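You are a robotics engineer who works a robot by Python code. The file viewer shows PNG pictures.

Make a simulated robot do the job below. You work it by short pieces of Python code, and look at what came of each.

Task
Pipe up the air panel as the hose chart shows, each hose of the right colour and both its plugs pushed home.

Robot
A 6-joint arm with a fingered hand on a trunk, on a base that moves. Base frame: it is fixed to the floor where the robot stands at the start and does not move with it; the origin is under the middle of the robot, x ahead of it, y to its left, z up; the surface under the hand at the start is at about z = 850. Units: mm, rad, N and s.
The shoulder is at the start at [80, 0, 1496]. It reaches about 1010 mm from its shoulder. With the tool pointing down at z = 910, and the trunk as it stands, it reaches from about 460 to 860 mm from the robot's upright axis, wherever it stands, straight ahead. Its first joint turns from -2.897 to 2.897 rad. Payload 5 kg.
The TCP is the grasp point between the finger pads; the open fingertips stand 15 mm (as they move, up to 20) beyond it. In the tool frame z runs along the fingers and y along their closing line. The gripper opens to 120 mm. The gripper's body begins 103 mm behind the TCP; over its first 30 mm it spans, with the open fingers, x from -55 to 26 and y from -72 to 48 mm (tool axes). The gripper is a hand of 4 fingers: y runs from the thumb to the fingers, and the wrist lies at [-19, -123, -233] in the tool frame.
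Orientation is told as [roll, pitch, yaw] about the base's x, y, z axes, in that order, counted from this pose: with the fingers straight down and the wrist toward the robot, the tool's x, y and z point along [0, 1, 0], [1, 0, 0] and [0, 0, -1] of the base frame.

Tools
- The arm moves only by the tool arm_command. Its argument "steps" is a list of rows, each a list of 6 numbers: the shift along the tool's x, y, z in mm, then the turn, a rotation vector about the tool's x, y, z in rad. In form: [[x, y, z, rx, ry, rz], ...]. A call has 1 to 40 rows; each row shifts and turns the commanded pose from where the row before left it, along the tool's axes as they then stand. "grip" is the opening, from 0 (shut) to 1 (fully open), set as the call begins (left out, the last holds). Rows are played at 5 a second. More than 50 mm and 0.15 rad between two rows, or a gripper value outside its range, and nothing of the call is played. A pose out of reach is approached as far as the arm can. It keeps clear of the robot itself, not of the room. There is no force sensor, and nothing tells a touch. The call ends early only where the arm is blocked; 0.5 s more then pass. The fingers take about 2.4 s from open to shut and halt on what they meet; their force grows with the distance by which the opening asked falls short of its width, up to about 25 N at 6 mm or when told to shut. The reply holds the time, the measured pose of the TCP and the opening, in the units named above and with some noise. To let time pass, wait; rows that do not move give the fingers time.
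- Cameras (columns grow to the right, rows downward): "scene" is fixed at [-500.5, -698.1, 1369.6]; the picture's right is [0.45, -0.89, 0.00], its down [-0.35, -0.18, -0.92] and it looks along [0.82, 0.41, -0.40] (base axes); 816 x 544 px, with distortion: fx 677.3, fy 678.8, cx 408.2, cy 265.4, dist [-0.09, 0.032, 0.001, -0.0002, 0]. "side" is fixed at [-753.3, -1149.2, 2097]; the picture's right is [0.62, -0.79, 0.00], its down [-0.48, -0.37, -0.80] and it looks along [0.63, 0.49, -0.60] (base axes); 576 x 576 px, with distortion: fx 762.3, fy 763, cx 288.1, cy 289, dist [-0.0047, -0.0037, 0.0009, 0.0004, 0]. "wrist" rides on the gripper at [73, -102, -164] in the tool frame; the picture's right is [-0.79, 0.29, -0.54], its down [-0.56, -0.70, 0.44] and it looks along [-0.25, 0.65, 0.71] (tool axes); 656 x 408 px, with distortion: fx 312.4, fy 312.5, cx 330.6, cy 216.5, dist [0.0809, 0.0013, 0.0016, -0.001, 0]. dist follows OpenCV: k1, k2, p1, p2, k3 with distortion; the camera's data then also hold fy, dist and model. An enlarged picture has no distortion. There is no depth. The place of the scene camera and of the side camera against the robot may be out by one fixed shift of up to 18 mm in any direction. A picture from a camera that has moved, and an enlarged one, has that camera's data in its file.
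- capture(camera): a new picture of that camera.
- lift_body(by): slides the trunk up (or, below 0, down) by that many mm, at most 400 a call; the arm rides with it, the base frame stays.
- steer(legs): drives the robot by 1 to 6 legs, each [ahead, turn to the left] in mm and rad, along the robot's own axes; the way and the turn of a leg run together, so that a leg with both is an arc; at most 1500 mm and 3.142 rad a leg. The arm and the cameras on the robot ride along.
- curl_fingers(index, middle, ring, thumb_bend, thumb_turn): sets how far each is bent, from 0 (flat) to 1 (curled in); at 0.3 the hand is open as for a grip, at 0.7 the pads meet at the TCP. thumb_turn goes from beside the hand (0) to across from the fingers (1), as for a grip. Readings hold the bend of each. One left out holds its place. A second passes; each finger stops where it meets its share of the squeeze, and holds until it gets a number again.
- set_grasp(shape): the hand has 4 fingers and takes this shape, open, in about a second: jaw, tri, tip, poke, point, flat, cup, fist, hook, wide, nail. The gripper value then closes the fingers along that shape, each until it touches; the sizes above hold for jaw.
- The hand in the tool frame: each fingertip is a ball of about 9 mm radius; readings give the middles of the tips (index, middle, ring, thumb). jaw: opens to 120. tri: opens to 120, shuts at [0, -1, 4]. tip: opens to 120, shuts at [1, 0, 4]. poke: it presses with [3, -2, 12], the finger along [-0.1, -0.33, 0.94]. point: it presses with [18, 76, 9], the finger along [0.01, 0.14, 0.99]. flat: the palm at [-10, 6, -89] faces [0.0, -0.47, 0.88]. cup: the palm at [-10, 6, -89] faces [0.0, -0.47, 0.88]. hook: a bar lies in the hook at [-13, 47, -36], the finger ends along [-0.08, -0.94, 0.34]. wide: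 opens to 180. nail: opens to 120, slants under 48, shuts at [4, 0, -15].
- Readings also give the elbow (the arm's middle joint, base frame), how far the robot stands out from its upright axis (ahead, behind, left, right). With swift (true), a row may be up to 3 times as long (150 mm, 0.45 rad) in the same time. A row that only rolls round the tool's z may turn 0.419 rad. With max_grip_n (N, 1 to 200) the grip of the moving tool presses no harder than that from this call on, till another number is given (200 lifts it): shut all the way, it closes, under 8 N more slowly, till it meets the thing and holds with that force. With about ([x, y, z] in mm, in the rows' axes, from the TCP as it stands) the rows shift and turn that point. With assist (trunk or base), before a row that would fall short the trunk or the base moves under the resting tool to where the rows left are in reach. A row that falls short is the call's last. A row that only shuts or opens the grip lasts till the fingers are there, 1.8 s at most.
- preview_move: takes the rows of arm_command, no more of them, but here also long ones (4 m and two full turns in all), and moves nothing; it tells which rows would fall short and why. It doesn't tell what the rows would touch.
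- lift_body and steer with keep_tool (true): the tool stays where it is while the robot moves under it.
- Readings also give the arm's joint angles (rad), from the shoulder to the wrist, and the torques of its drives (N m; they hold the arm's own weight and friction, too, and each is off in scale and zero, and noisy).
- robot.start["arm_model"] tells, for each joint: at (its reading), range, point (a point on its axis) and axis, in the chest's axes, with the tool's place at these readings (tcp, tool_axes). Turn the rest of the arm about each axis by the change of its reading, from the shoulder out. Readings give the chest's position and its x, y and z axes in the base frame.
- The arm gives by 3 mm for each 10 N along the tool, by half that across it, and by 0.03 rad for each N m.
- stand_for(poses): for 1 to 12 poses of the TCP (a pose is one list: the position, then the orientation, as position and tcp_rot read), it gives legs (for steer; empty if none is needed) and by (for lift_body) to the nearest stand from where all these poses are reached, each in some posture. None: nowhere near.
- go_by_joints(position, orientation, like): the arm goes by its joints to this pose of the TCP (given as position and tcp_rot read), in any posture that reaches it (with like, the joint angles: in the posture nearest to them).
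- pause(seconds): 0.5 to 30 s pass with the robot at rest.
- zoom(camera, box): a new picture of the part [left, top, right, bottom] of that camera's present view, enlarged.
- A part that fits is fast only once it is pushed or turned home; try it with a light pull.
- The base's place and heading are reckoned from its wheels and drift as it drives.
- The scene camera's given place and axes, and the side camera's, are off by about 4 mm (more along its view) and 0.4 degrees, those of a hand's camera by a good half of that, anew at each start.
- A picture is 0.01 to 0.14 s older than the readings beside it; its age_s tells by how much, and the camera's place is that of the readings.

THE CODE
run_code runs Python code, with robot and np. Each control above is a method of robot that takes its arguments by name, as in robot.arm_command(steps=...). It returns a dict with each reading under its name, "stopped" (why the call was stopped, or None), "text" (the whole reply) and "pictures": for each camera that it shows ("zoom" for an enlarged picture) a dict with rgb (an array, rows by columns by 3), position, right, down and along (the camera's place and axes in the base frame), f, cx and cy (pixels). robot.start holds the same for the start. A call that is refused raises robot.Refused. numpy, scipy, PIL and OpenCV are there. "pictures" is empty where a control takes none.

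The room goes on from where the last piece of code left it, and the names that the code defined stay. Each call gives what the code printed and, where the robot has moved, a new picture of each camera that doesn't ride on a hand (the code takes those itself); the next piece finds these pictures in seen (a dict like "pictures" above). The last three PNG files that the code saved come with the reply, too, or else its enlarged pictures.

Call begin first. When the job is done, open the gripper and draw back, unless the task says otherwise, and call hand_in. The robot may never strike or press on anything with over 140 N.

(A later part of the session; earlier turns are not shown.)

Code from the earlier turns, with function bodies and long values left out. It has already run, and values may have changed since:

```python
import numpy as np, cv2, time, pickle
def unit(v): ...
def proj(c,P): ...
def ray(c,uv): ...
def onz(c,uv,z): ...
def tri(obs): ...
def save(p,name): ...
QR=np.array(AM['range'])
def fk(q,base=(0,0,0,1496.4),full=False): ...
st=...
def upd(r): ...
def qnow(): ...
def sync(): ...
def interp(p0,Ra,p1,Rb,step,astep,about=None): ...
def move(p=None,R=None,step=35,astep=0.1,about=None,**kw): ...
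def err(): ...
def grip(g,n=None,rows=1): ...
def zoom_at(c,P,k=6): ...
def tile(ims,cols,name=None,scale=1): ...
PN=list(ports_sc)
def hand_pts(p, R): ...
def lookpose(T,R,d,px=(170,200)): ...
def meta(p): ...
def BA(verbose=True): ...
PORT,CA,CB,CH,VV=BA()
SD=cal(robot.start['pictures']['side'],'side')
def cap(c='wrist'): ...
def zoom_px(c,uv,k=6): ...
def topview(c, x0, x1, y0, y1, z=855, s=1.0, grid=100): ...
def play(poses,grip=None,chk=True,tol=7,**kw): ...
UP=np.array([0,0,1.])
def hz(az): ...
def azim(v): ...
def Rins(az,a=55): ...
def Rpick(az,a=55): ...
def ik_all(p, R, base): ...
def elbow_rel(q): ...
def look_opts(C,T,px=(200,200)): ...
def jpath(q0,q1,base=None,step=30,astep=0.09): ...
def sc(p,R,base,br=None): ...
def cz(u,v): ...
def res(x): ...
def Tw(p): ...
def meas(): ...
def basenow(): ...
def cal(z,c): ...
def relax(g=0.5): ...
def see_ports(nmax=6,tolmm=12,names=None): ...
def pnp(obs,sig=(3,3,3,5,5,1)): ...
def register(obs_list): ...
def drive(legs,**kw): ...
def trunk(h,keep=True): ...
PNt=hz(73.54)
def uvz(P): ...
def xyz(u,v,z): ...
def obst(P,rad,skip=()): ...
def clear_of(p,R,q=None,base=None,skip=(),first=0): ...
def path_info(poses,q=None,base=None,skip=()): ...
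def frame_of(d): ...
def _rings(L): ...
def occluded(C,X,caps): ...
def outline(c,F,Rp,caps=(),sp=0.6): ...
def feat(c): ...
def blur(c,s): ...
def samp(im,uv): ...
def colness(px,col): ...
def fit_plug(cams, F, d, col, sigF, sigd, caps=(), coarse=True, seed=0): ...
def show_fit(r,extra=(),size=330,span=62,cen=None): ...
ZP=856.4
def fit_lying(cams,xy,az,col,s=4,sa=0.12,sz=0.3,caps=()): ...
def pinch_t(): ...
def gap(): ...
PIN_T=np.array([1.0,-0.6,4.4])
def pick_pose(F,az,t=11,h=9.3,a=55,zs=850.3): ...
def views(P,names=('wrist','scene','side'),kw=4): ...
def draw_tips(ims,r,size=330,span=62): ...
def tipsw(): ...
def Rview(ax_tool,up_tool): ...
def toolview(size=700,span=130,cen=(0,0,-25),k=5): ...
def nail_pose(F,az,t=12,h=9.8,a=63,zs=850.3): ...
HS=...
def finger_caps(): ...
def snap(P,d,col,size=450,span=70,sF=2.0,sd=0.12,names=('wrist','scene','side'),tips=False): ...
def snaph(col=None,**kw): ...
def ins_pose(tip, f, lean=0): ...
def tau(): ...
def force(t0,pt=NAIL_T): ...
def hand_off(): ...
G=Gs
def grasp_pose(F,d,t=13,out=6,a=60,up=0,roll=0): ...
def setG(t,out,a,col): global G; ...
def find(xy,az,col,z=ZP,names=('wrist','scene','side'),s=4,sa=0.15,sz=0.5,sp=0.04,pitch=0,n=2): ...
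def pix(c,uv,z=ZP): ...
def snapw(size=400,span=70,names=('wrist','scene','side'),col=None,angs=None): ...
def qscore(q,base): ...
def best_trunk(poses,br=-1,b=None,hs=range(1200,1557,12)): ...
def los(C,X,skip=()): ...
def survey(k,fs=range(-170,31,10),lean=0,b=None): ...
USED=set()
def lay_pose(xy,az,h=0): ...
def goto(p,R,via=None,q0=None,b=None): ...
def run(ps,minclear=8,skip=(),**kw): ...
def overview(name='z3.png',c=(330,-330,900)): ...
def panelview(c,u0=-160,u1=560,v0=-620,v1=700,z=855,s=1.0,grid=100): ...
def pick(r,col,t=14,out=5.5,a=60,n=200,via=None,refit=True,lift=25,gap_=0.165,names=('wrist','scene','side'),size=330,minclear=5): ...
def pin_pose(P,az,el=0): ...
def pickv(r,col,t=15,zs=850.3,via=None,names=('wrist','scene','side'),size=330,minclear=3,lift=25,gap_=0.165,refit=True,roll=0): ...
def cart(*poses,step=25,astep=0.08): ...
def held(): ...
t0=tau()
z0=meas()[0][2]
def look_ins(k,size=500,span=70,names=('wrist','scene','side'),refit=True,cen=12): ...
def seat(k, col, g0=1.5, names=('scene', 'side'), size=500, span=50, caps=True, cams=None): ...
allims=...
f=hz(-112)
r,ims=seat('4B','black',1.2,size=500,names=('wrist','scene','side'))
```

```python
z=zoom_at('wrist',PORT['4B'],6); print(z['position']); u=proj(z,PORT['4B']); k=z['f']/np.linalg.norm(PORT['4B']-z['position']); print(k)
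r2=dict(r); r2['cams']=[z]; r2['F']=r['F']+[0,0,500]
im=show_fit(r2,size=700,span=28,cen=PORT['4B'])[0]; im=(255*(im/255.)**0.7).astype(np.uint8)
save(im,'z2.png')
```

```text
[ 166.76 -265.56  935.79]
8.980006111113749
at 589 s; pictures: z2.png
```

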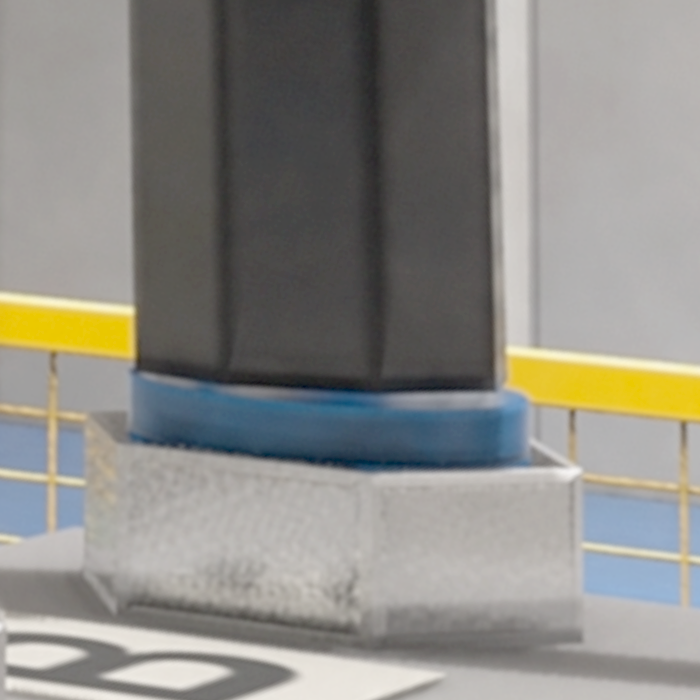

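```python
Gsave=dict(G)
def port_table(k,L,t=16,fs=range(-150,101,5),m=3):
    global USED
    U0=set(USED); out=[]
    setG(t,4,90-L,'x')
    for f in fs:
        p,R=ins_pose(PORT[k]-[0,0,13.6],f,0); P=hand_pts(p,R); rad=HS[:,3]
        USED=set(); c0=min(obst(P,rad,(k,)),key=lambda x:x[0].min())
        if c0[0].min()<m: continue
        USED=set(PN); bl=[n for d,n in obst(P,rad,(k,)) if n in PORT and d.min()<m]
        out.append((f,round(float(c0[0].min())),bl))
    USED=U0; return out
for k in PN:
    if k=='4B': continue
    for L in (6,12):
        tb=port_table(k,L); s=''; last=None
        for f,c,bl in tb:
            if last is not None and last[0]==f-5 and last[1]==bl: s+=',%d'%f
            else: s+=' | %s: %d'%('+'.join(bl) or '-',f)
            last=(f,bl)
        import re
        s=re.sub(r'(-?\d+)(?:,-?\d+)*,(-?\d+)',r'\1..\2',s)
        print(k,'L',L,s)
G=Gsave
```

```text
REG L 6  | -: -50..20
REG L 12  | -: -50..20
P L 6  | -: -70..-30 | 1A: -25..-10 | 1A+1B: -5..10 | 1A+1B+2A: 15 | 1A+1B+2A+2B+3B: 65 | 1A+2B+B2OUT+P2OUT: 95 | 1A+1B+2B+B2OUT+P2OUT: 100
P L 12  | -: -70..-30 | 1A: -25..-10 | 1A+1B: -5..10 | 1A+1B+2A: 15 | 1A+1B+2A+2B: 65 | 1A+1B: 95 | 1A+1B+2B: 100
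1A L 6  | REG+P+1B: -125 | P+1B: -120..-90 | P: -85..-60 | -: -55..-30 | 2A: -25..25
1A L 12  | P+1B: -120..-90 | P: -85..-60 | -: -55..-30 | 2A: -25..30 | 2A+2B+3A: 35 | 2A+2B+3A+4A: 40 | 2B+3A+4A: 45..50 | 1B+2B+3A+3B+4A+4B: 55 | 1B+2B+3A+3B+4B: 75
1B L 6  | P+1A: -110..-90 | 1A: -85 | P+1A: -80..-55 | P: -50..-40 | P+1A+2A: -35..-30 | P+1A+2A+2B: -25..-20 | 1A+2A+2B: -15..5 | 1A+2A+2B+3A: 10 | 2A+3B+B2OUT: 95..100
1B L 12  | P+1A: -110..-95 | 1A: -90 | P+1A: -85..-55 | P: -50..-40 | P+2A: -35 | P+1A+2A: -30 | P+1A+2A+2B: -25..-20 | 1A+2A+2B: -15..5 | 1A+2A+2B+3A: 10..15 | 1A+2A+2B+3A+4A: 30 | 1A+2A+2B+3A+3B+4A: 35 | 1A+2A+2B+3A+3B+4A+4B: 40 | 1A+2A+3A+3B+4A+4B: 45..50 | 1A+2A+3A+3B+4B: 55..60 | 2A+3B: 95 | 2A+3B+B2OUT: 100
2A L 6  | P+1B+2B: -125..-105 | 1B+2B: -100..-90 | 1B: -85..-75 | 1A+1B: -70..-65 | 1A: -60..-30 | 1A+3A: -25..-10 | 3A: -5..25 | 3A+4A: 30 | 3A+3B+4A: 35..40 | 3B+4A: 45 | 3B+4A+4B: 50 | 2B+3B+4A+4B: 55..75
2A L 12  | P+1B+2B: -125..-110 | 1B+2B: -105..-90 | 1B: -85..-70 | 1A+1B: -65..-60 | 1A: -55..-30 | 1A+3A: -25..-10 | 3A: -5..30 | 3A+3B+4A: 35..40 | 3B+4A: 45..50 | 2B+3B+4A+4B: 55..75
2B L 6  | REG+P+1A+2A: -120 | P+1A+2A: -115..-75 | P+1A+1B+2A: -70 | 1A+1B+2A: -65..-55 | 1A+1B: -50..-40 | 1A+1B+2A+3A: -35..-30 | 1A+1B+2A+3A+3B: -25..-10 | 1A+2A+3A+3B: -5..5 | 1A+2A+3A+3B+4A: 10 | 2A+3A+3B+4A: 15..25 | 2A+3A+3B+4A+4B: 30..40 | 2A+3A+4A+4B: 45..60 | 3A+4B+B2IN+P2IN: 95 | 3A+4B+P2IN: 100
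2B L 12  | P+1A+2A: -115..-90 | 1A+2A: -85 | P+1A+2A: -80..-70 | 1A+1B+2A: -65..-55 | 1A+1B: -50..-40 | 1A+1B+3A: -35 | 1A+1B+2A+3A: -30 | 1A+1B+2A+3A+3B: -25..-10 | 1A+2A+3A+3B: -5..5 | 1A+2A+3A+3B+4A: 10 | 2A+3A+3B+4A: 15..30 | 2A+3A+3B+4A+4B: 35..40 | 2A+3A+4A+4B: 45..65 | 3A+4B: 95..100
3A L 6  | 1A+1B+2B+3B: -120..-90 | 1A+2B: -85..-75 | 1A+2A+2B: -70..-65 | 2A: -60..-30 | 2A+4A: -25..-10 | 4A: -5..30 | 4A+4B: 35..40 | 4B: 45..50 | 3B+4B: 55..75
3A L 12  | P+1A+1B+2A+2B+3B: -145 | REG+P+1A+1B+2A+2B+3B: -140 | REG+P+1A+1B+2B+3B: -135 | 1A+1B+2B+3B: -130..-90 | 1A+2B: -85..-70 | 1A+2A+2B: -65 | 2A+2B: -60 | 2A: -55..-30 | 2A+4A: -25..-10 | 4A: -5..30 | 4A+4B: 35..40 | 4B: 45..50 | 3B+4B: 55..80
3B L 6  | 1A+1B+2A+3A: -110..-75 | 1A+1B+2A+2B+3A: -70..-65 | 1A+2A+2B+3A: -60..-55 | 1A+2A+2B: -50 | 2A+2B: -45..-40 | 2A+2B+3A+4A: -35..-30 | 2A+2B+3A+4A+4B: -25..-10 | 2A+3A+4A+4B: -5..10 | 3A+4A+4B: 15..40 | 3A+4A: 45..65 | 4A+B2IN: 95 | 4A+B2IN+P2IN: 100
3B L 12  | 1B+2A+2B: -145 | P+1B+2A+2B: -140 | REG+P+1B+2A: -135 | 1A+1B+2A+3A: -110..-70 | 1A+1B+2A+2B+3A: -65 | 1A+2A+2B+3A: -60..-55 | 1A+2A+2B: -50 | 2A+2B: -45..-40 | 2A+2B+4A: -35 | 2A+2B+3A+4A: -30 | 2A+2B+3A+4A+4B: -25..-10 | 2A+3A+4A+4B: -5..10 | 3A+4A+4B: 15..40 | 3A+4A: 45..65 | 4A: 95..100
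4A L 6  | 1A+2A+2B+3B+4B: -120..-110 | 2A+2B+3B+4B: -105..-90 | 2A+3B: -85..-75 | 2A+3A+3B: -70..-65 | 3A: -60..-10 | -: -5..55 | 4B: 60..80
4A L 12  | 1A+2A+2B+3B+4B: -125..-115 | 2A+2B+3B+4B: -110..-90 | 2A+3B: -85..-70 | 2A+3A+3B: -65 | 3A+3B: -60 | 3A: -55..-10 | -: -5..50 | 4B: 55..80
B1IN L 6 
B1IN L 12  | -: -150..-90 | B1OUT: 55 | B1OUT+P2OUT: 65..70 | B1OUT+P1OUT+P2OUT: 75 | P1OUT: 85..95 | -: 100
B1OUT L 6 
B1OUT L 12  | -: -150 | B1IN: -125..-120 | REG: -85 | P: -80 | B2OUT: 55 | B2OUT+P2OUT: 85..100
P1IN L 6 
P1IN L 12  | -: -150..-75 | REG+B1IN: -45 | B1IN: -40 | B1IN+B1OUT+B2OUT: 10..20 | B1IN+B2OUT: 25 | P1OUT: 55..75
P1OUT L 6 
P1OUT L 12  | -: -150 | P1IN: -125..-120 | B1OUT+B2OUT+B2IN+P2OUT: 25 | P2OUT: 55..75
B2OUT L 6 
B2OUT L 12  | B1OUT+P1OUT: -150 | 3B+4A+4B: -10 | 3B+4B: -5..5 | 4B: 10..15 | -: 20..30 | B2IN: 50..55 | P2IN: 85..95 | -: 100
B2IN L 6  | -: -5..90
B2IN L 12  | -: -150 | B2OUT: -125 | 4A+4B: -55 | 4B: -50..-40 | -: -35..100
P2OUT L 6  | P2IN: 65..75
P2OUT L 12  | P1OUT: -150 | B1IN+P1OUT: -120 | B1OUT+P1OUT: -90 | B2OUT: -10 | B2OUT+B2IN: 20 | B2OUT: 25 | -: 30 | P2IN: 50..75
P2IN L 6  | B2IN: -5..25 | -: 30..100
P2IN L 12  | -: -150 | P2OUT: -125 | B1OUT+P2OUT: -120..-110 | B1OUT+B2OUT+P2OUT: -105 | 2B+B2OUT: -90 | 4A+4B+B2IN: -50 | B2IN: -45..25 | -: 30..100
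at 589 s; pictures: none, as the robot has not moved
```

```python
P=pix('side',(416,446)); print(P,uvz(P))
zs_=[zoom_at('scene',P,5),zoom_at('side',P,5)]
tile(zs_,2,'z1.png')
print(QR)
```

```text
[ 284.54 -686.38  856.4 ] [ 195.43 -322.45  856.4 ]
[[-2.86  2.86]
 [-1.15  2.16]
 [ 0.    0.  ]
 [ 0.03  2.57]
 [-2.86  2.86]
 [-2.01  2.01]
 [-3.    3.  ]]
at 589 s; pictures: z1.png
```

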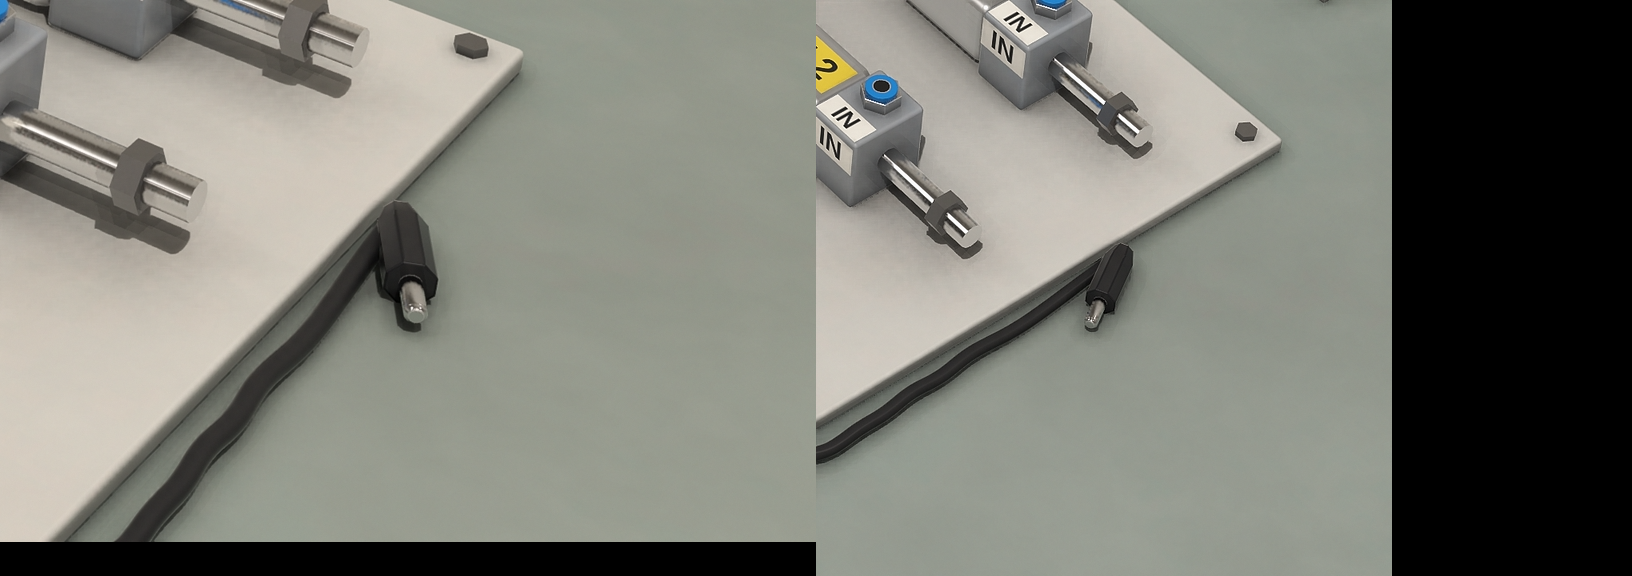

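```python
Ft=onz(zs_[0],(412,285),ZP); Tl=onz(zs_[0],(398,215),ZP); print(Ft,Tl,azim(Ft-Tl))
r=find(Ft,azim(Ft-Tl),'black',names=('scene','side')); tile(show_fit(r,size=400,span=90),2,'z1.png'); rK=r
print(uvz(r['F']))
b0=basenow(); hd=np.array([np.cos(b0[2]),np.sin(b0[2])])
def base_at(s): return (b0[0]+s*hd[0],b0[1]+s*hd[1],b0[2],b0[3])
for s in (0,100,200,300):
    b=base_at(s); print('ahead',s,uvz([b[0],b[1],0])[:2])
    for az in (-150,-120,-106,-90,-75,-45,-16,30):
        ps=[grasp_pose(r['F'],hz(az),16,2.9,90,up=u) for u in (0,70)]
        print('   az',az,'- %.2f@%d'%best_trunk(ps,-1,b),'+ %.2f@%d'%best_trunk(ps,1,b))
```

```text
[ 277.55 -689.62  856.4 ] [ 308.4  -682.48  856.4 ] -166.97046180672345
found [ 277.01 -688.67  857.18] az -166.1 pitch 3.8 [(64, 135), (102, 141)]
[ 188.87 -326.78  857.18]
ahead 0 [-464.61  197.74]
   az -150 - -9.00@1548 + -9.00@1548
   az -120 - -9.00@1548 + -9.00@1548
   az -106 - -9.00@1548 + -9.00@1548
   az -90 - -9.00@1548 + -9.00@1548
   az -75 - -9.00@1548 + -9.00@1548
   az -45 - 0.20@1296 + 0.20@1296
   az -16 - 0.33@1392 + 0.23@1416
   az 30 - 0.35@1428 + -0.31@1464
ahead 100 [-372.68  158.37]
   az -150 - -9.00@1548 + -9.00@1548
   az -120 - -9.00@1548 + -9.00@1548
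   az -106 - -0.29@1224 + -0.29@1224
   az -90 - -0.10@1332 + -0.10@1332
   az -75 - 0.05@1392 + 0.05@1392
   az -45 - 0.37@1464 + 0.34@1452
   az -16 - 0.50@1512 + 0.24@1548
   az 30 - 0.52@1524 + -0.26@1548
ahead 200 [-280.76  119.01]
   az -150 - -0.35@1356 + -0.35@1356
   az -120 - -0.21@1428 + -0.21@1428
   az -106 - -0.10@1464 + -0.10@1464
   az -90 - 0.06@1512 + 0.06@1512
   az -75 - 0.19@1536 + 0.19@1536
   az -45 - 0.44@1548 + 0.33@1512
   az -16 - 0.46@1548 + 0.20@1548
   az 30 - 0.45@1548 + -0.21@1548
ahead 300 [-188.83   79.64]
   az -150 - -0.16@1524 + -0.28@1488
   az -120 - -0.10@1548 + -0.10@1548
   az -106 - -0.07@1548 + -0.07@1548
   az -90 - 0.01@1548 + 0.01@1548
   az -75 - 0.11@1548 + 0.11@1548
   az -45 - 0.40@1548 + 0.33@1536
   az -16 - 0.37@1548 + 0.16@1548
   az 30 - 0.38@1548 + -0.12@1548
at 589 s; pictures: z1.png
```

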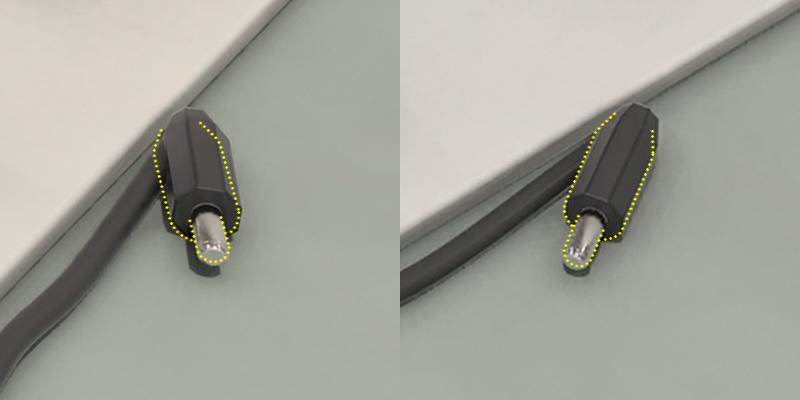

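```python
c1=zoom_at('scene',xyz(80,-300,856),2.6); c2=zoom_at('side',xyz(80,-300,856),3.2)
tile([panelview(c,u0=-120,u1=300,v0=-540,v1=-100,z=855,s=1.8,grid=50) for c in (c1,c2)],2,'z1.png')
```

```text
at 589 s; pictures: z1.png
```

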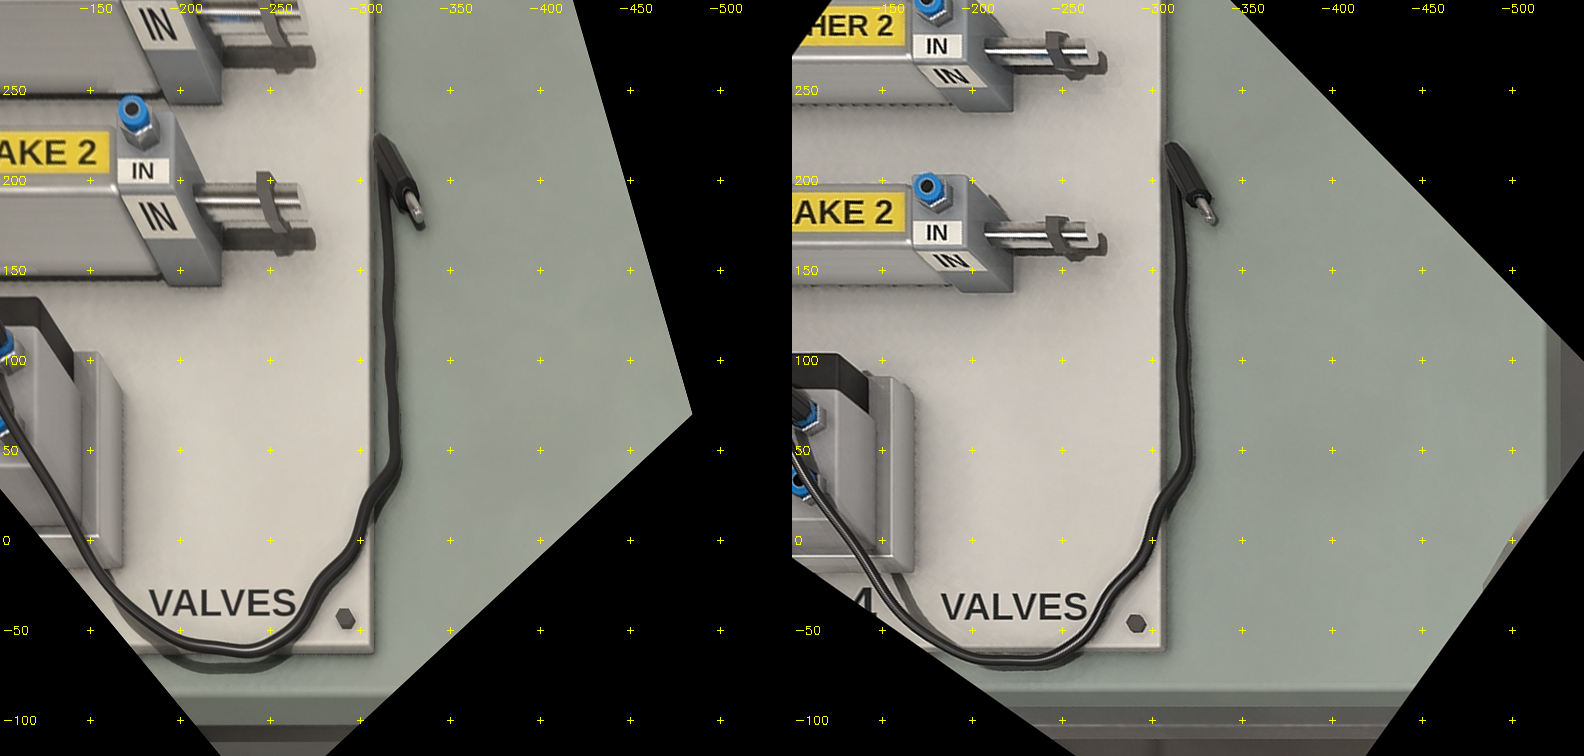

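```python
move(st.p+[0,0,90],step=25)
run(goto(xyz(20,-230,1050),Rpick(25,90)))
drive([[100,0]])
upd(robot.set_grasp(shape='poke')); print(st.r['fingertips'],st.r['gripper_width'])
print(meas()[0],basenow())
obs=see_ports(); print([o[0] for o in obs]); w=cap(); save(w,'z1.png')
if len(obs)>=3: register([obs])
```

```text
{'ok': True, 'n': 19, 'q': array([ 0.38,  0.22,  0.  ,  1.81, -0.04, -1.38,  0.05]), 'jump': 0.09, 'clear': (84.8, '4B', 1, 8), 'score': 0.29}
[-124.6, -68.9, -0.695] None 
[[3.0, 9.0, 5.9], [-12.0, -3.7, -53.4], [-33.7, -7.9, -58.4], [14.3, -0.7, -43.2]] 0.1
[ 220.77 -610.95 1048.8 ] (np.float64(-123.89050325388241), np.float64(-64.87011550335754), np.float64(-0.6930457464014551), np.float64(1556.6))
['B2IN', 'P2IN']
at 598 s; pictures: scene, side, z1.png
```

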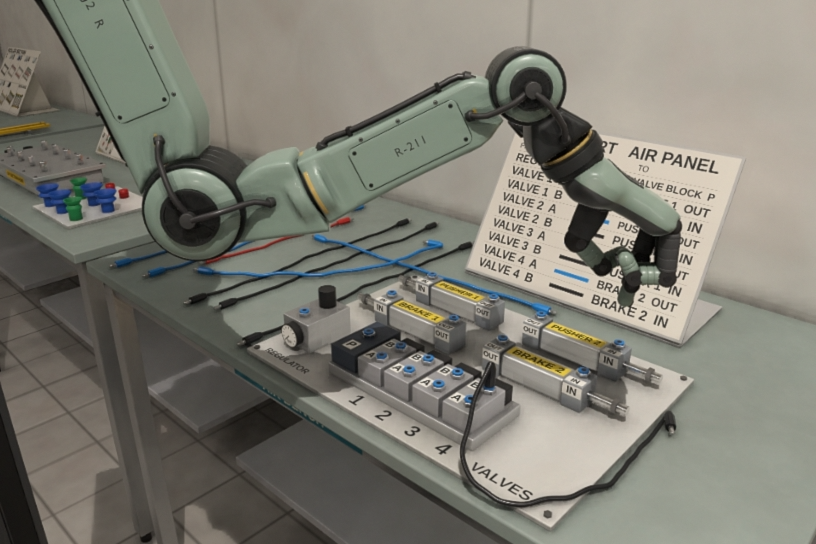

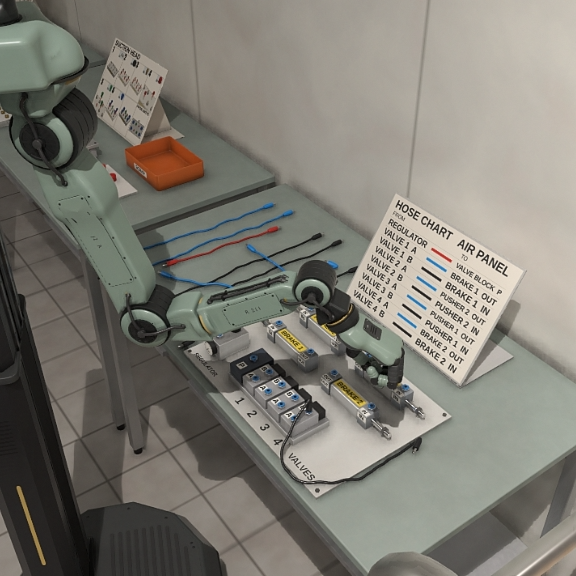

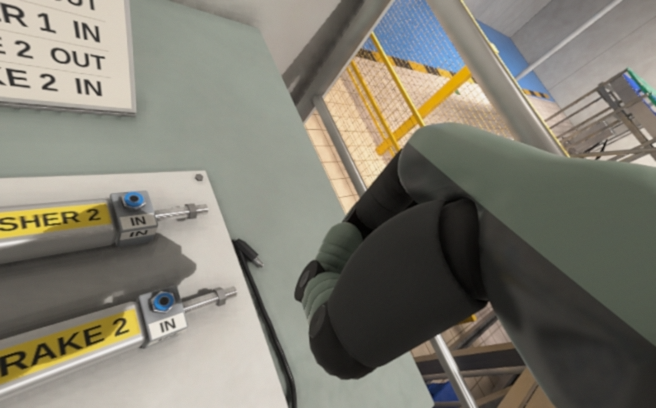

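```python
register([obs])
def plane(c,a,b): n=unit(np.cross(ray(c,a),ray(c,b))); return n,n@c['position']
n1,d1=plane(w,(455,5),(560,140)); n2,d2=plane(SD,(530,572),(574,540))
dirn=unit(np.cross(n1,n2)); print('dir',dirn)
for x in (-200,0,200,400):
    P=np.linalg.solve(np.array([n1,n2,[1,0,0]]),[d1,d2,x]); print(P,uvz(P))
tile([zoom_px('side',(480,540),3)],1,'z1.png')
```

```text
reg [ 220.77 -610.95 1048.8 ] [ 0.   -0.05  1.81  1.9   1.26  0.05] 0.0
T [-0.17  3.1   0.  ] 5.9
dir [-0.95  0.3   0.05]
[-200.   -980.   1120.07] [-186.05 -741.33 1120.07]
[    0.   -1042.19  1109.95] [  23.37 -744.3  1109.95]
[  200.   -1104.37  1099.84] [ 232.8  -747.27 1099.84]
[  400.   -1166.56  1089.72] [ 442.22 -750.23 1089.72]
at 598 s; pictures: z1.png
```

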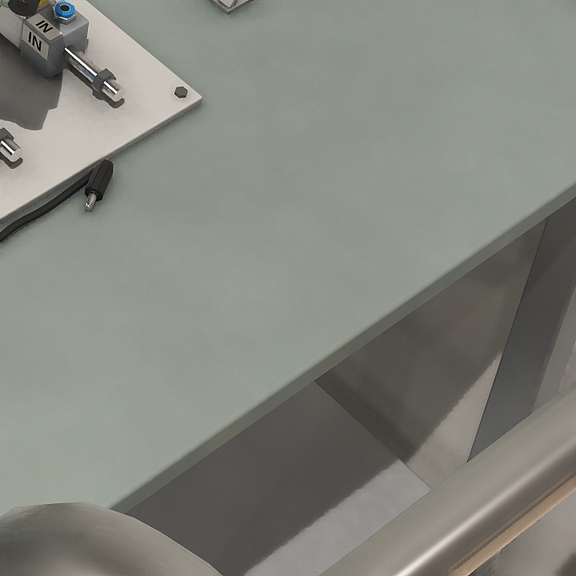

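```python
FT=np.array([3,9,5.9]); Rk=Rpick(18,90)
fp=lambda u,v,z:(xyz(u,v,z)-Rk@FT,Rk)
print(best_trunk([fp(14,-280,865),fp(-30,-475,860),fp(-30,-475,950)]))
trunk(1480)
move(*fp(16,-280,900)); relax(0.8); move(*fp(16,-280,872),step=10); relax(0.5); t0=tau()
for z in (869,867,865.5,864.5,863.5,862.5):
    move(*fp(16,-280,z)); f=force(t0,FT); print(z,f,err()[:3])
    if f[2]>2.5: break
zt=z+1.8
ps=[]; cur=(st.p,st.R)
for u,v,dz in [(16,-280,0),(24,-305,0),(25,-309,-0.8),(26,-312,-3),(27,-315,-4.7),(28,-350,-4.7)]:
    q=fp(u,v,zt+dz); ps+=interp(*cur,*q,6,0.1); cur=q
play(ps); print(force(t0,FT)); overview(c=(150,-650,880))
```

```text
(np.float64(0.42960624779110046), 1512)
869 [ 0.23 -0.12 -0.24] [0.68 0.99 0.5 ]
867 [-0.1   0.53  1.13] [0.48 0.39 0.  ]
865.5 [-0.14  0.2   2.74] [0.59 0.09 1.2 ]
[ 0.32 -0.54 -2.12]
at 609 s; pictures: scene, side, z3.png
```

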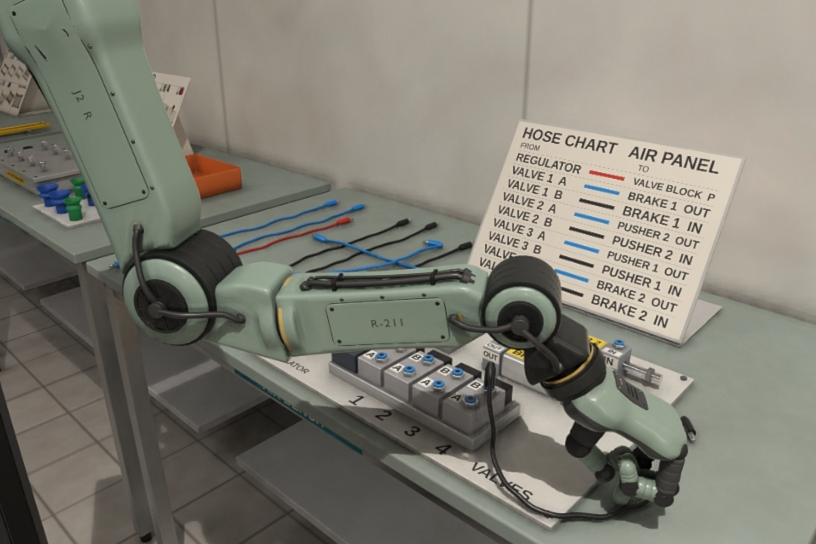

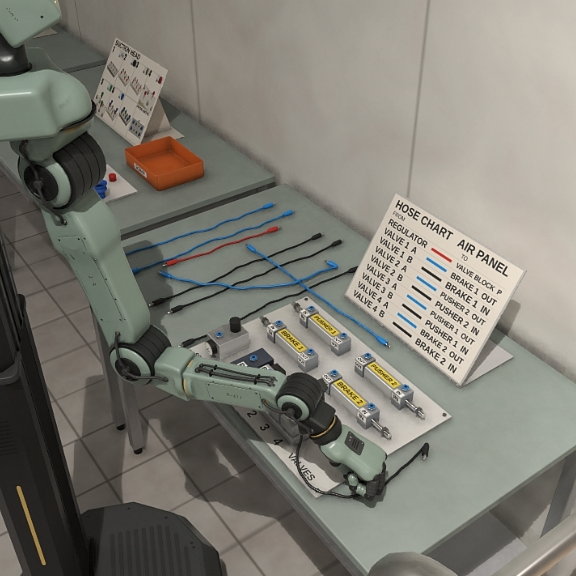

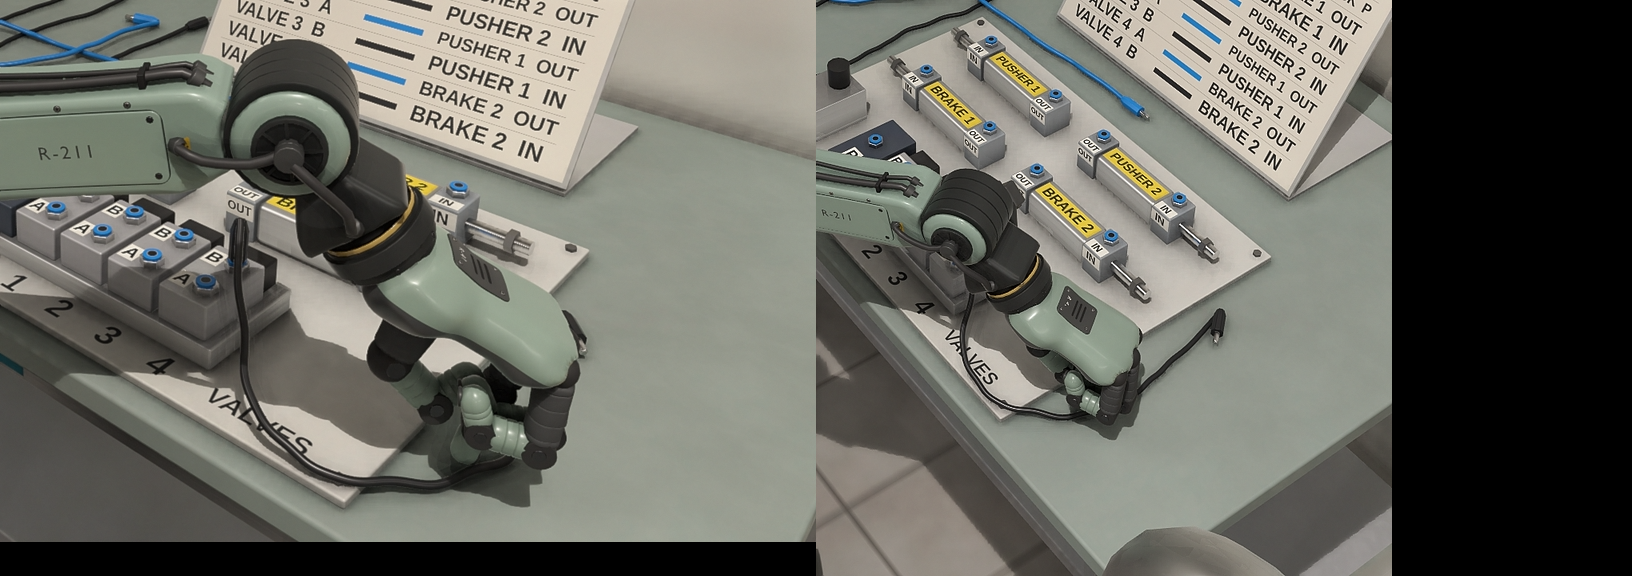

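```python
move(*fp(15,-410,zt-5.0),step=8); move(*fp(-15,-465,zt-5.0),step=8); print(force(t0,FT))
move(st.p+[0,0,60],step=20)
overview(c=(150,-680,880))
```

```text
[ 1.02 -3.86 -7.89]
at 616 s; pictures: scene, side, z3.png
```

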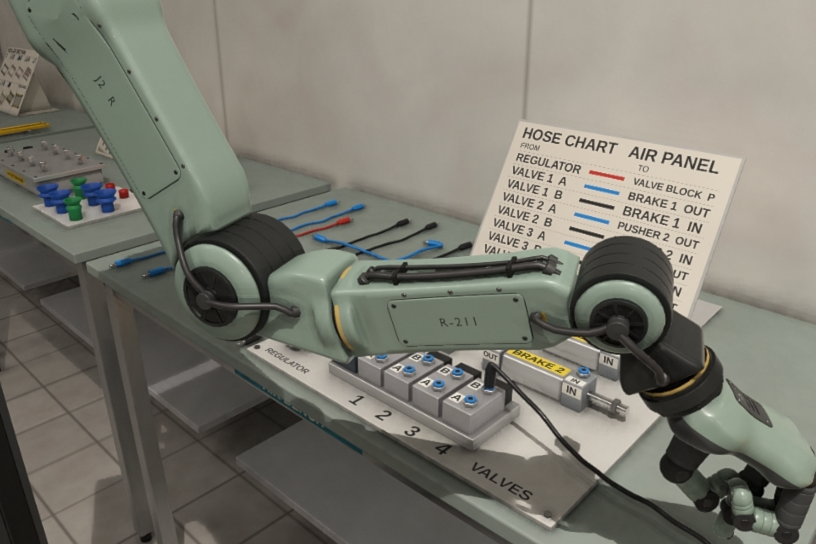

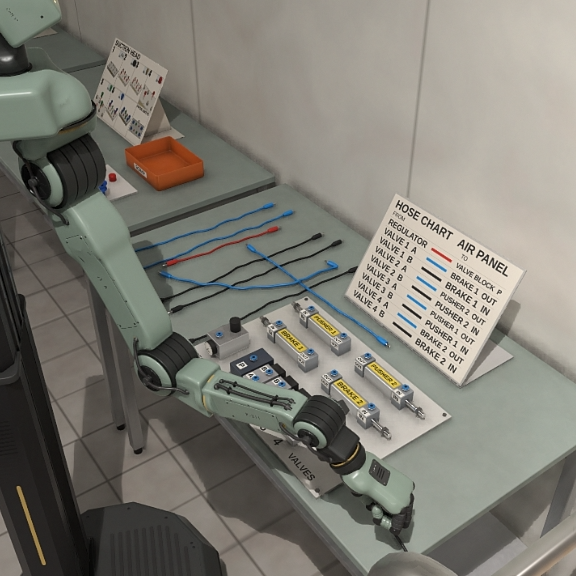

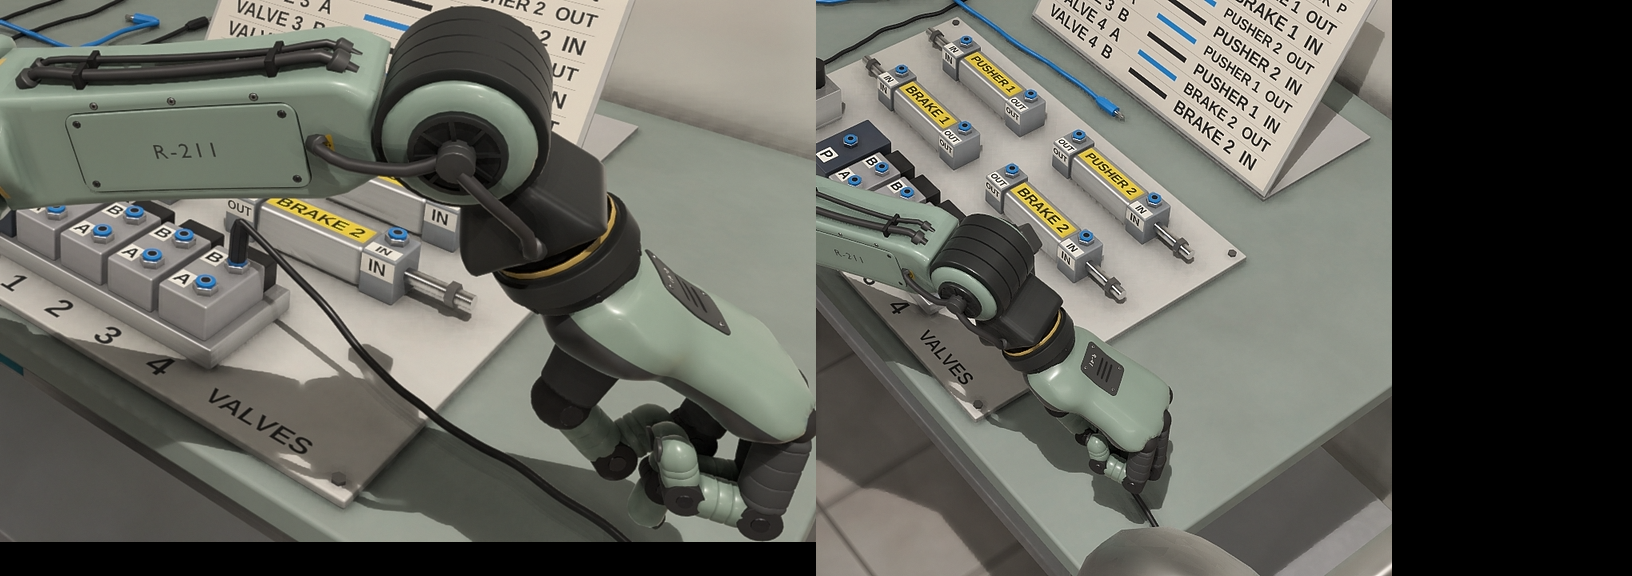

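```python
p,R=lookpose(xyz(0,-600,830),Rpick(18,90),380)
print(uvz(p),best_trunk([(p,R)]))
run(goto(p,R)); w=cap(); save(w,'z1.png'); print(uvz(w['position']))
```

```text
[-157.64 -610.62  993.33] (np.float64(0.657025056432878), 1464)
{'ok': True, 'n': 8, 'q': array([ 1.08,  0.76,  0.  ,  0.97,  0.33, -1.17, -0.56]), 'jump': 0.07, 'clear': (88.5, 'table', 0, 0), 'score': 0.32}
[-157.1  -489.7  1155.91]
at 618 s; pictures: scene, side, z1.png
```

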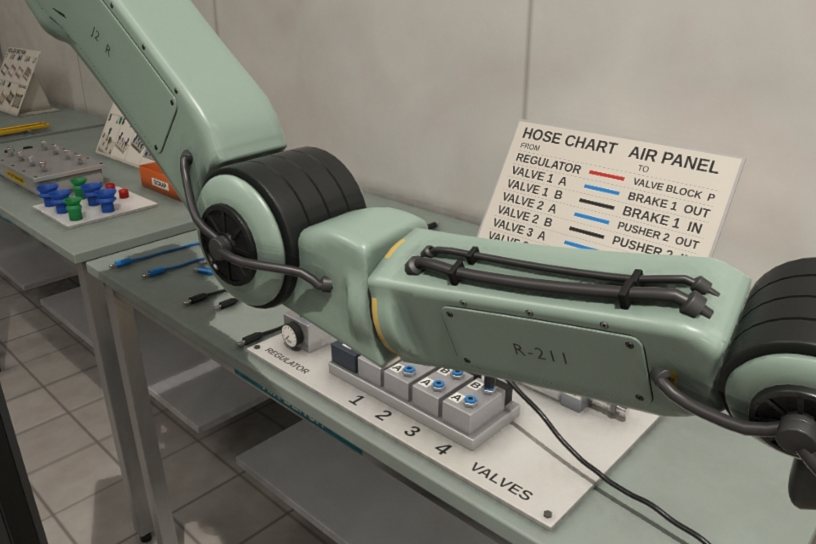

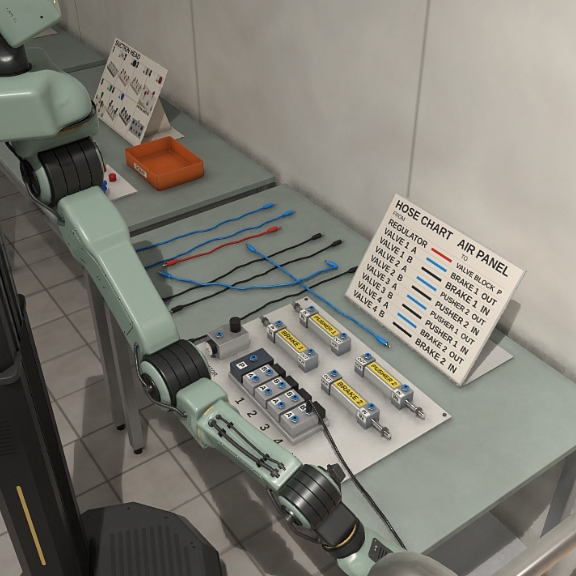

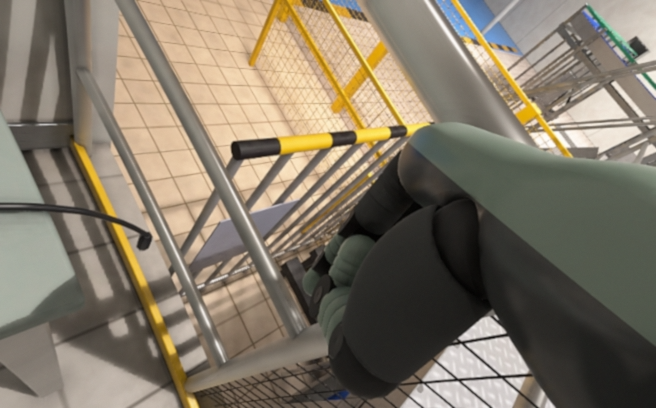

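```python
src='''
_obst0=globals().get('_obst0',obst)
def obst(P,rad,skip=()):
    out=_obst0(P,rad,skip); U=uvz(P)
    e=np.stack([-88-U[:,0],-522-U[:,1],U[:,2]-850],1)
    out[0]=(np.linalg.norm(np.maximum(e,0),axis=1)+np.minimum(e.max(1),0)-rad,'table')
    out.append((np.maximum(U[:,1]+715,U[:,2]-1135)-rad,'rail'))
    return out
HS_NAIL=globals().get('HS_NAIL',HS.copy())
HS_TIP=np.r_[[[1,16,4,9.5],[0,-16,4,9.5],[2,27,-15,11],[0,-27,-19,11],[3,41,-45,12],[0,-42,-58,14],[0,-36,-88,19],[5,38,-88,17],[-13,4,-33,11],[-15,40,-30,12],[-34,-4,-44,11],[-38,32,-38,13],[-40,30,-90,15]],HS_NAIL[13:20],[[2,34,-30,11],[0,-35,-38,12],[1,21,-6,10],[0,-21,-7,10]]]
def shape(s):
    global HS
    upd(robot.set_grasp(shape=s)); HS=HS_NAIL if s=='nail' else HS_TIP
'''
exec(src); open('libJ.py','w').write(src)
za=zoom_px('wrist',(143,240),5); ca=meta(za)
p,R=lookpose(xyz(-10,-620,790),Rins(-100,35),330,px=(200,230)); print(uvz(p),clear_of(p,R),best_trunk([(p,R)]))
trunk(1400)
run(goto(p,R),20); shape('tip'); grip(0.3,rows=6)
w=cap(); tile([za,w],2,'z1.png'); print(uvz(w['position']))
```

```text
[ -60.11 -626.15  946.77] (72.8, 'rail', 11) (np.float64(0.48098095650723005), 1428)
{'ok': True, 'n': 15, 'q': array([ 1.01,  0.79,  0.  ,  0.92,  0.68, -1.17, -1.83]), 'jump': 0.1, 'clear': (42.1, 'rail', 12, 0), 'score': 0.38}
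[-174.44 -488.81 1040.37]
at 627 s; pictures: scene, side, z1.png
```

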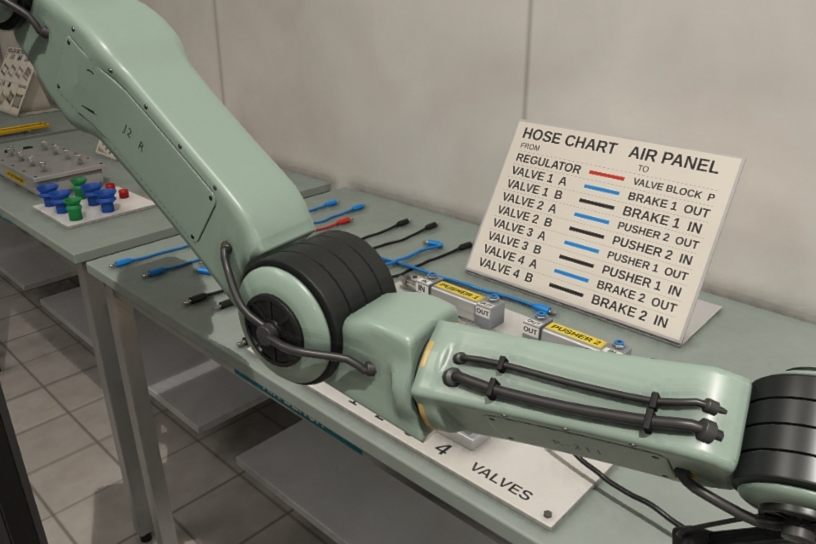

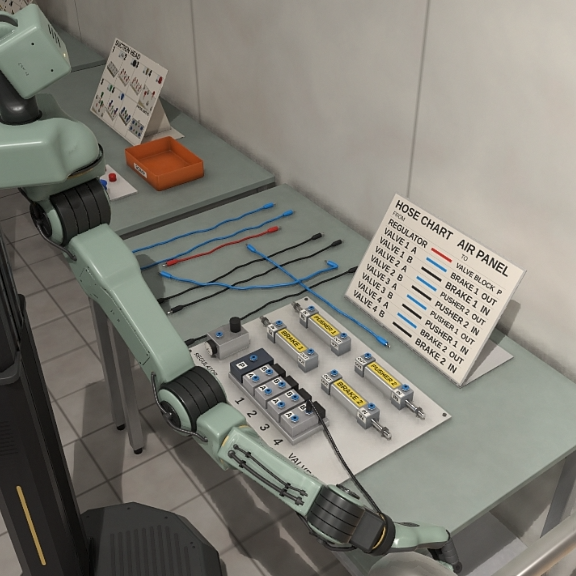

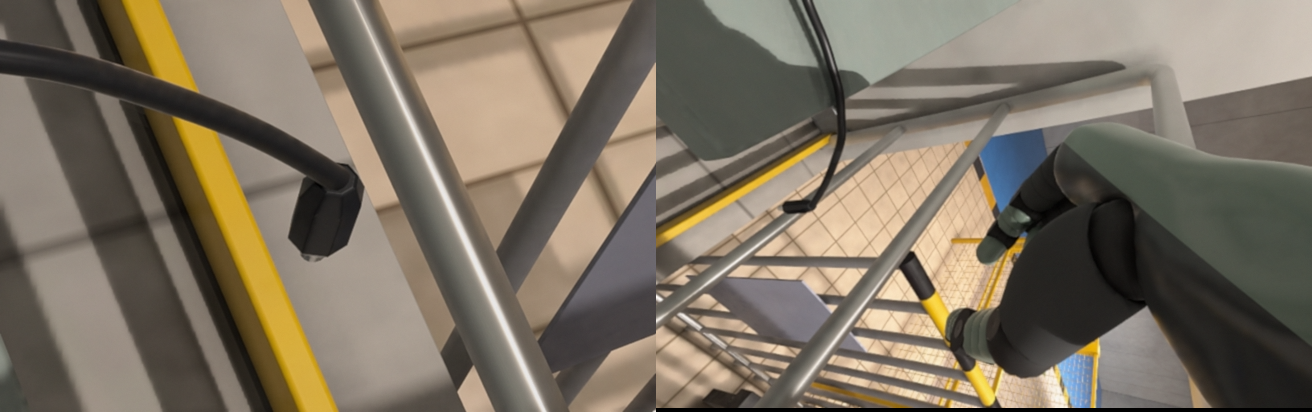

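```python
zb=zoom_px('wrist',(143,206),5)
T,res=tri([(za,(338,180)),(w,(157,206))]); print(T,uvz(T),res)
rs=[fit_plug([za,zb],T-[0,0,31],-UP,'black',np.eye(3)*3,np.eye(3)[:,:2]*0.15,(),seed=k) for k in range(3)]
for r in rs: print(r['F'],r['d'],r['q'])
r=max(rs,key=lambda r:sum(a for a,b in r['q'])); tile(show_fit(r,size=450,span=80),2,'z1.png')
```

```text
[   8.99 -883.56  773.07] [ -12.96 -589.63  773.07] [0.23 0.23]
[  10.1  -884.14  740.22] [ 0.06 -0.05 -1.  ] [(56, 96), (87, 127)]
[   9.52 -883.25  741.39] [-0.01  0.03 -1.  ] [(56, 112), (89, 141)]
[  10.27 -884.43  739.78] [ 0.08 -0.09 -0.99] [(64, 100), (80, 124)]
at 627 s; pictures: z1.png
```

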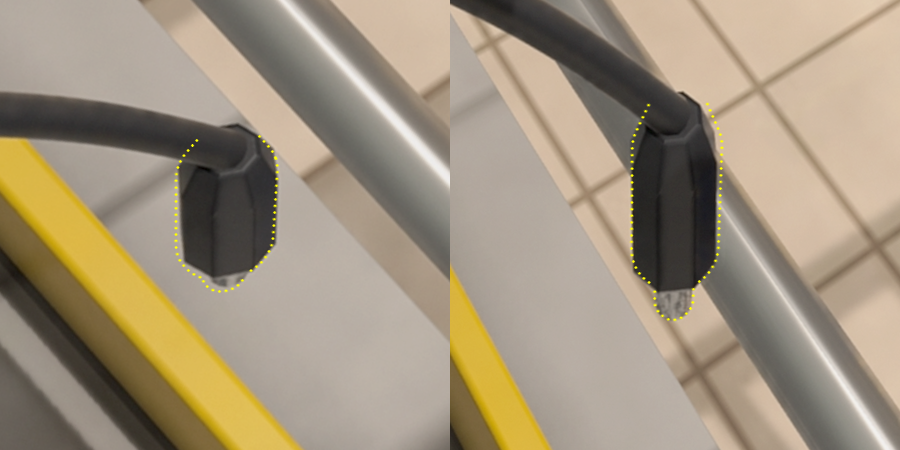

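```python
Fh=np.array([9.3,-883.4,741.7])
def top_pose(F,f,a,t=15,up=0): R=Rins(f,a); return np.asarray(F,float)+[0,0,t+up]-R@PIN_T,R
for f in (-120,-106,-90):
    for a in (5,12):
        ps=[top_pose(Fh,f,a,up=u) for u in (0,60,150)]; print(f,a,[clear_of(*q) for q in ps],best_trunk(ps))
print(basenow()[3])
for h in (1400,1350,1300):
    b=basenow()[:3]+(h,); q=[x for x in ik_all(*top_pose(Fh,-106,8),b) if x[5]<0][0]; print(h,q,clear_of(*top_pose(Fh,-106,8),q,b),qscore(q,b),uvz(fk(q,b,True)[2][2]))
```

```text
-120 5 [(32.1, 'table', 14), (45.4, 'table', 21), (70.8, 'rail', 11)] (np.float64(0.10084753236697196), 1224)
-120 12 [(19.2, 'table', 14), (39.8, 'table', 5), (76.5, 'rail', 11)] (np.float64(0.10073415089389898), 1284)
-106 5 [(38.0, 'table', 7), (50.8, 'table', 4), (70.4, 'rail', 16)] (-9, 1548)
-106 12 [(26.2, 'table', 13), (44.7, 'table', 4), (78.7, 'table', 0)] (np.float64(0.11108979919708403), 1224)
-90 5 [(27.9, 'table', 7), (36.7, 'rail', 16), (36.7, 'rail', 16)] (-9, 1548)
-90 12 [(17.3, 'table', 7), (34.2, 'table', 4), (64.5, 'rail', 16)] (-9, 1548)
1400.9
Traceback (most recent call last):
  File "code111", line 8, in <module>
    b=basenow()[:3]+(h,); q=[x for x in ik_all(*top_pose(Fh,-106,8),b) if x[5]<0][0]; print(h,q,clear_of(*top_pose(Fh,-106,8),q,b),qscore(q,b),uvz(fk(q,b,True)[2][2]))
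                            ~~~~~~~~~~~~~~~~~~~~~~~~~~~~~~~~~~~~~~~~~~~~~~~~~~~~~^^^
IndexError: list index out of range
at 627 s; pictures: none, as the robot has not moved
```

```python
move(st.p+[0,0,40]+40*PNt)
b=basenow(); turn=np.radians(-106.46)-b[2]; print(turn)
drive([[0,float(turn)],[150,0]],keep_tool=True); b=basenow(); print(b,uvz([b[0],b[1],0]),qnow())
ps=[top_pose(Fh,-106,8,up=u) for u in (0,60,150)]; print(best_trunk(ps))
```

```text
-1.166773688593787
[-166.6, -210.8, -1.879] None 
(np.float64(-167.1182815329354), np.float64(-208.2009688154598), np.float64(-1.8724979188184518), np.float64(1400.4)) [-373.2     8.16    0.  ] [-0.42  0.28  0.    1.92  0.46 -1.46 -1.36]
(np.float64(0.4359198660933737), 1404)
at 641 s; pictures: scene, side
```

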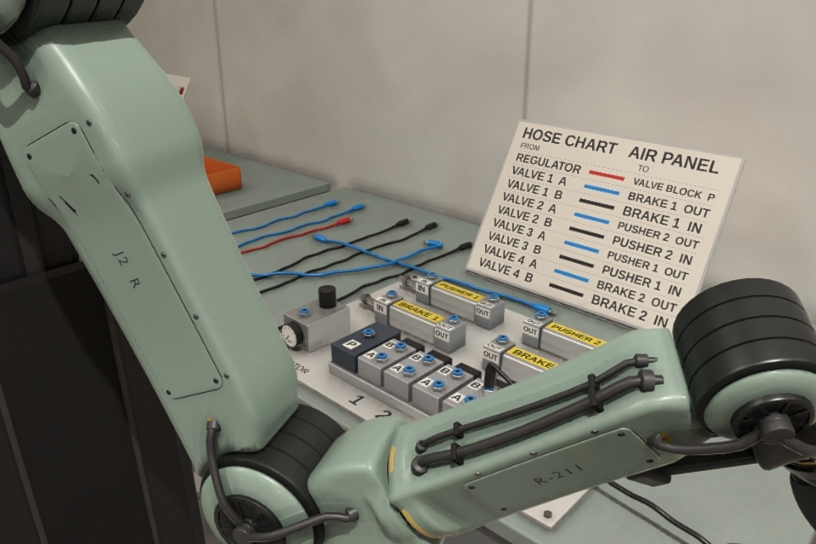

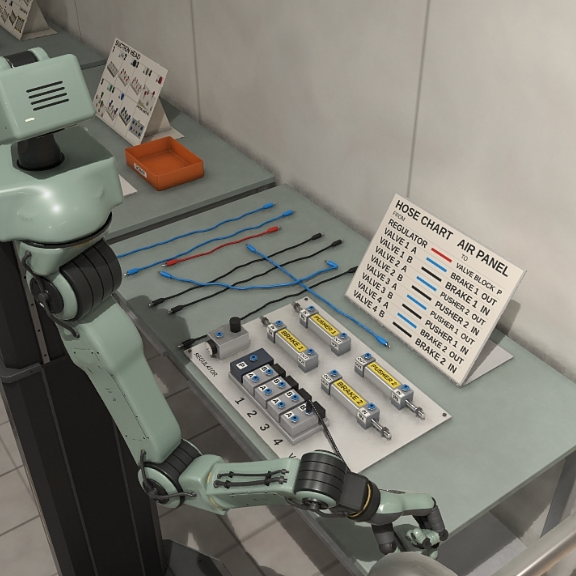

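```python
za=zoom_at('wrist',Fh+[0,0,10],4)
grip(0.26,rows=2)
run(goto(*top_pose(Fh,-106,8,up=70),via=[top_pose(Fh,-106,8,up=160)]),15)
zb=zoom_at('wrist',Fh+[0,0,10],3)
rs=[fit_plug([za,zb],Fh,-UP,'black',np.eye(3)*4,np.eye(3)[:,:2]*0.04,(),seed=k) for k in range(3)]
for r in rs: print(r['F'],r['d'],r['q'])
r=max(rs,key=lambda r:sum(a for a,b in r['q'])); tile(show_fit(r,size=408,span=90)+[cap()],3,'z1.png')
```

```text
{'ok': True, 'n': 10, 'q': array([-0.46,  0.47,  0.  ,  1.25,  0.54, -1.33, -1.21]), 'jump': 0.08, 'clear': (51.2, 'table', 20, 9), 'score': 0.43}
[  10.81 -884.62  737.57] [-0.01  0.01 -1.  ] [(131, 141), (36, 110)]
[  10.73 -884.48  737.88] [-0.  0. -1.] [(130, 140), (36, 110)]
[  10.8  -884.62  737.63] [-0.01  0.   -1.  ] [(131, 140), (43, 110)]
at 644 s; pictures: scene, side, z1.png
```

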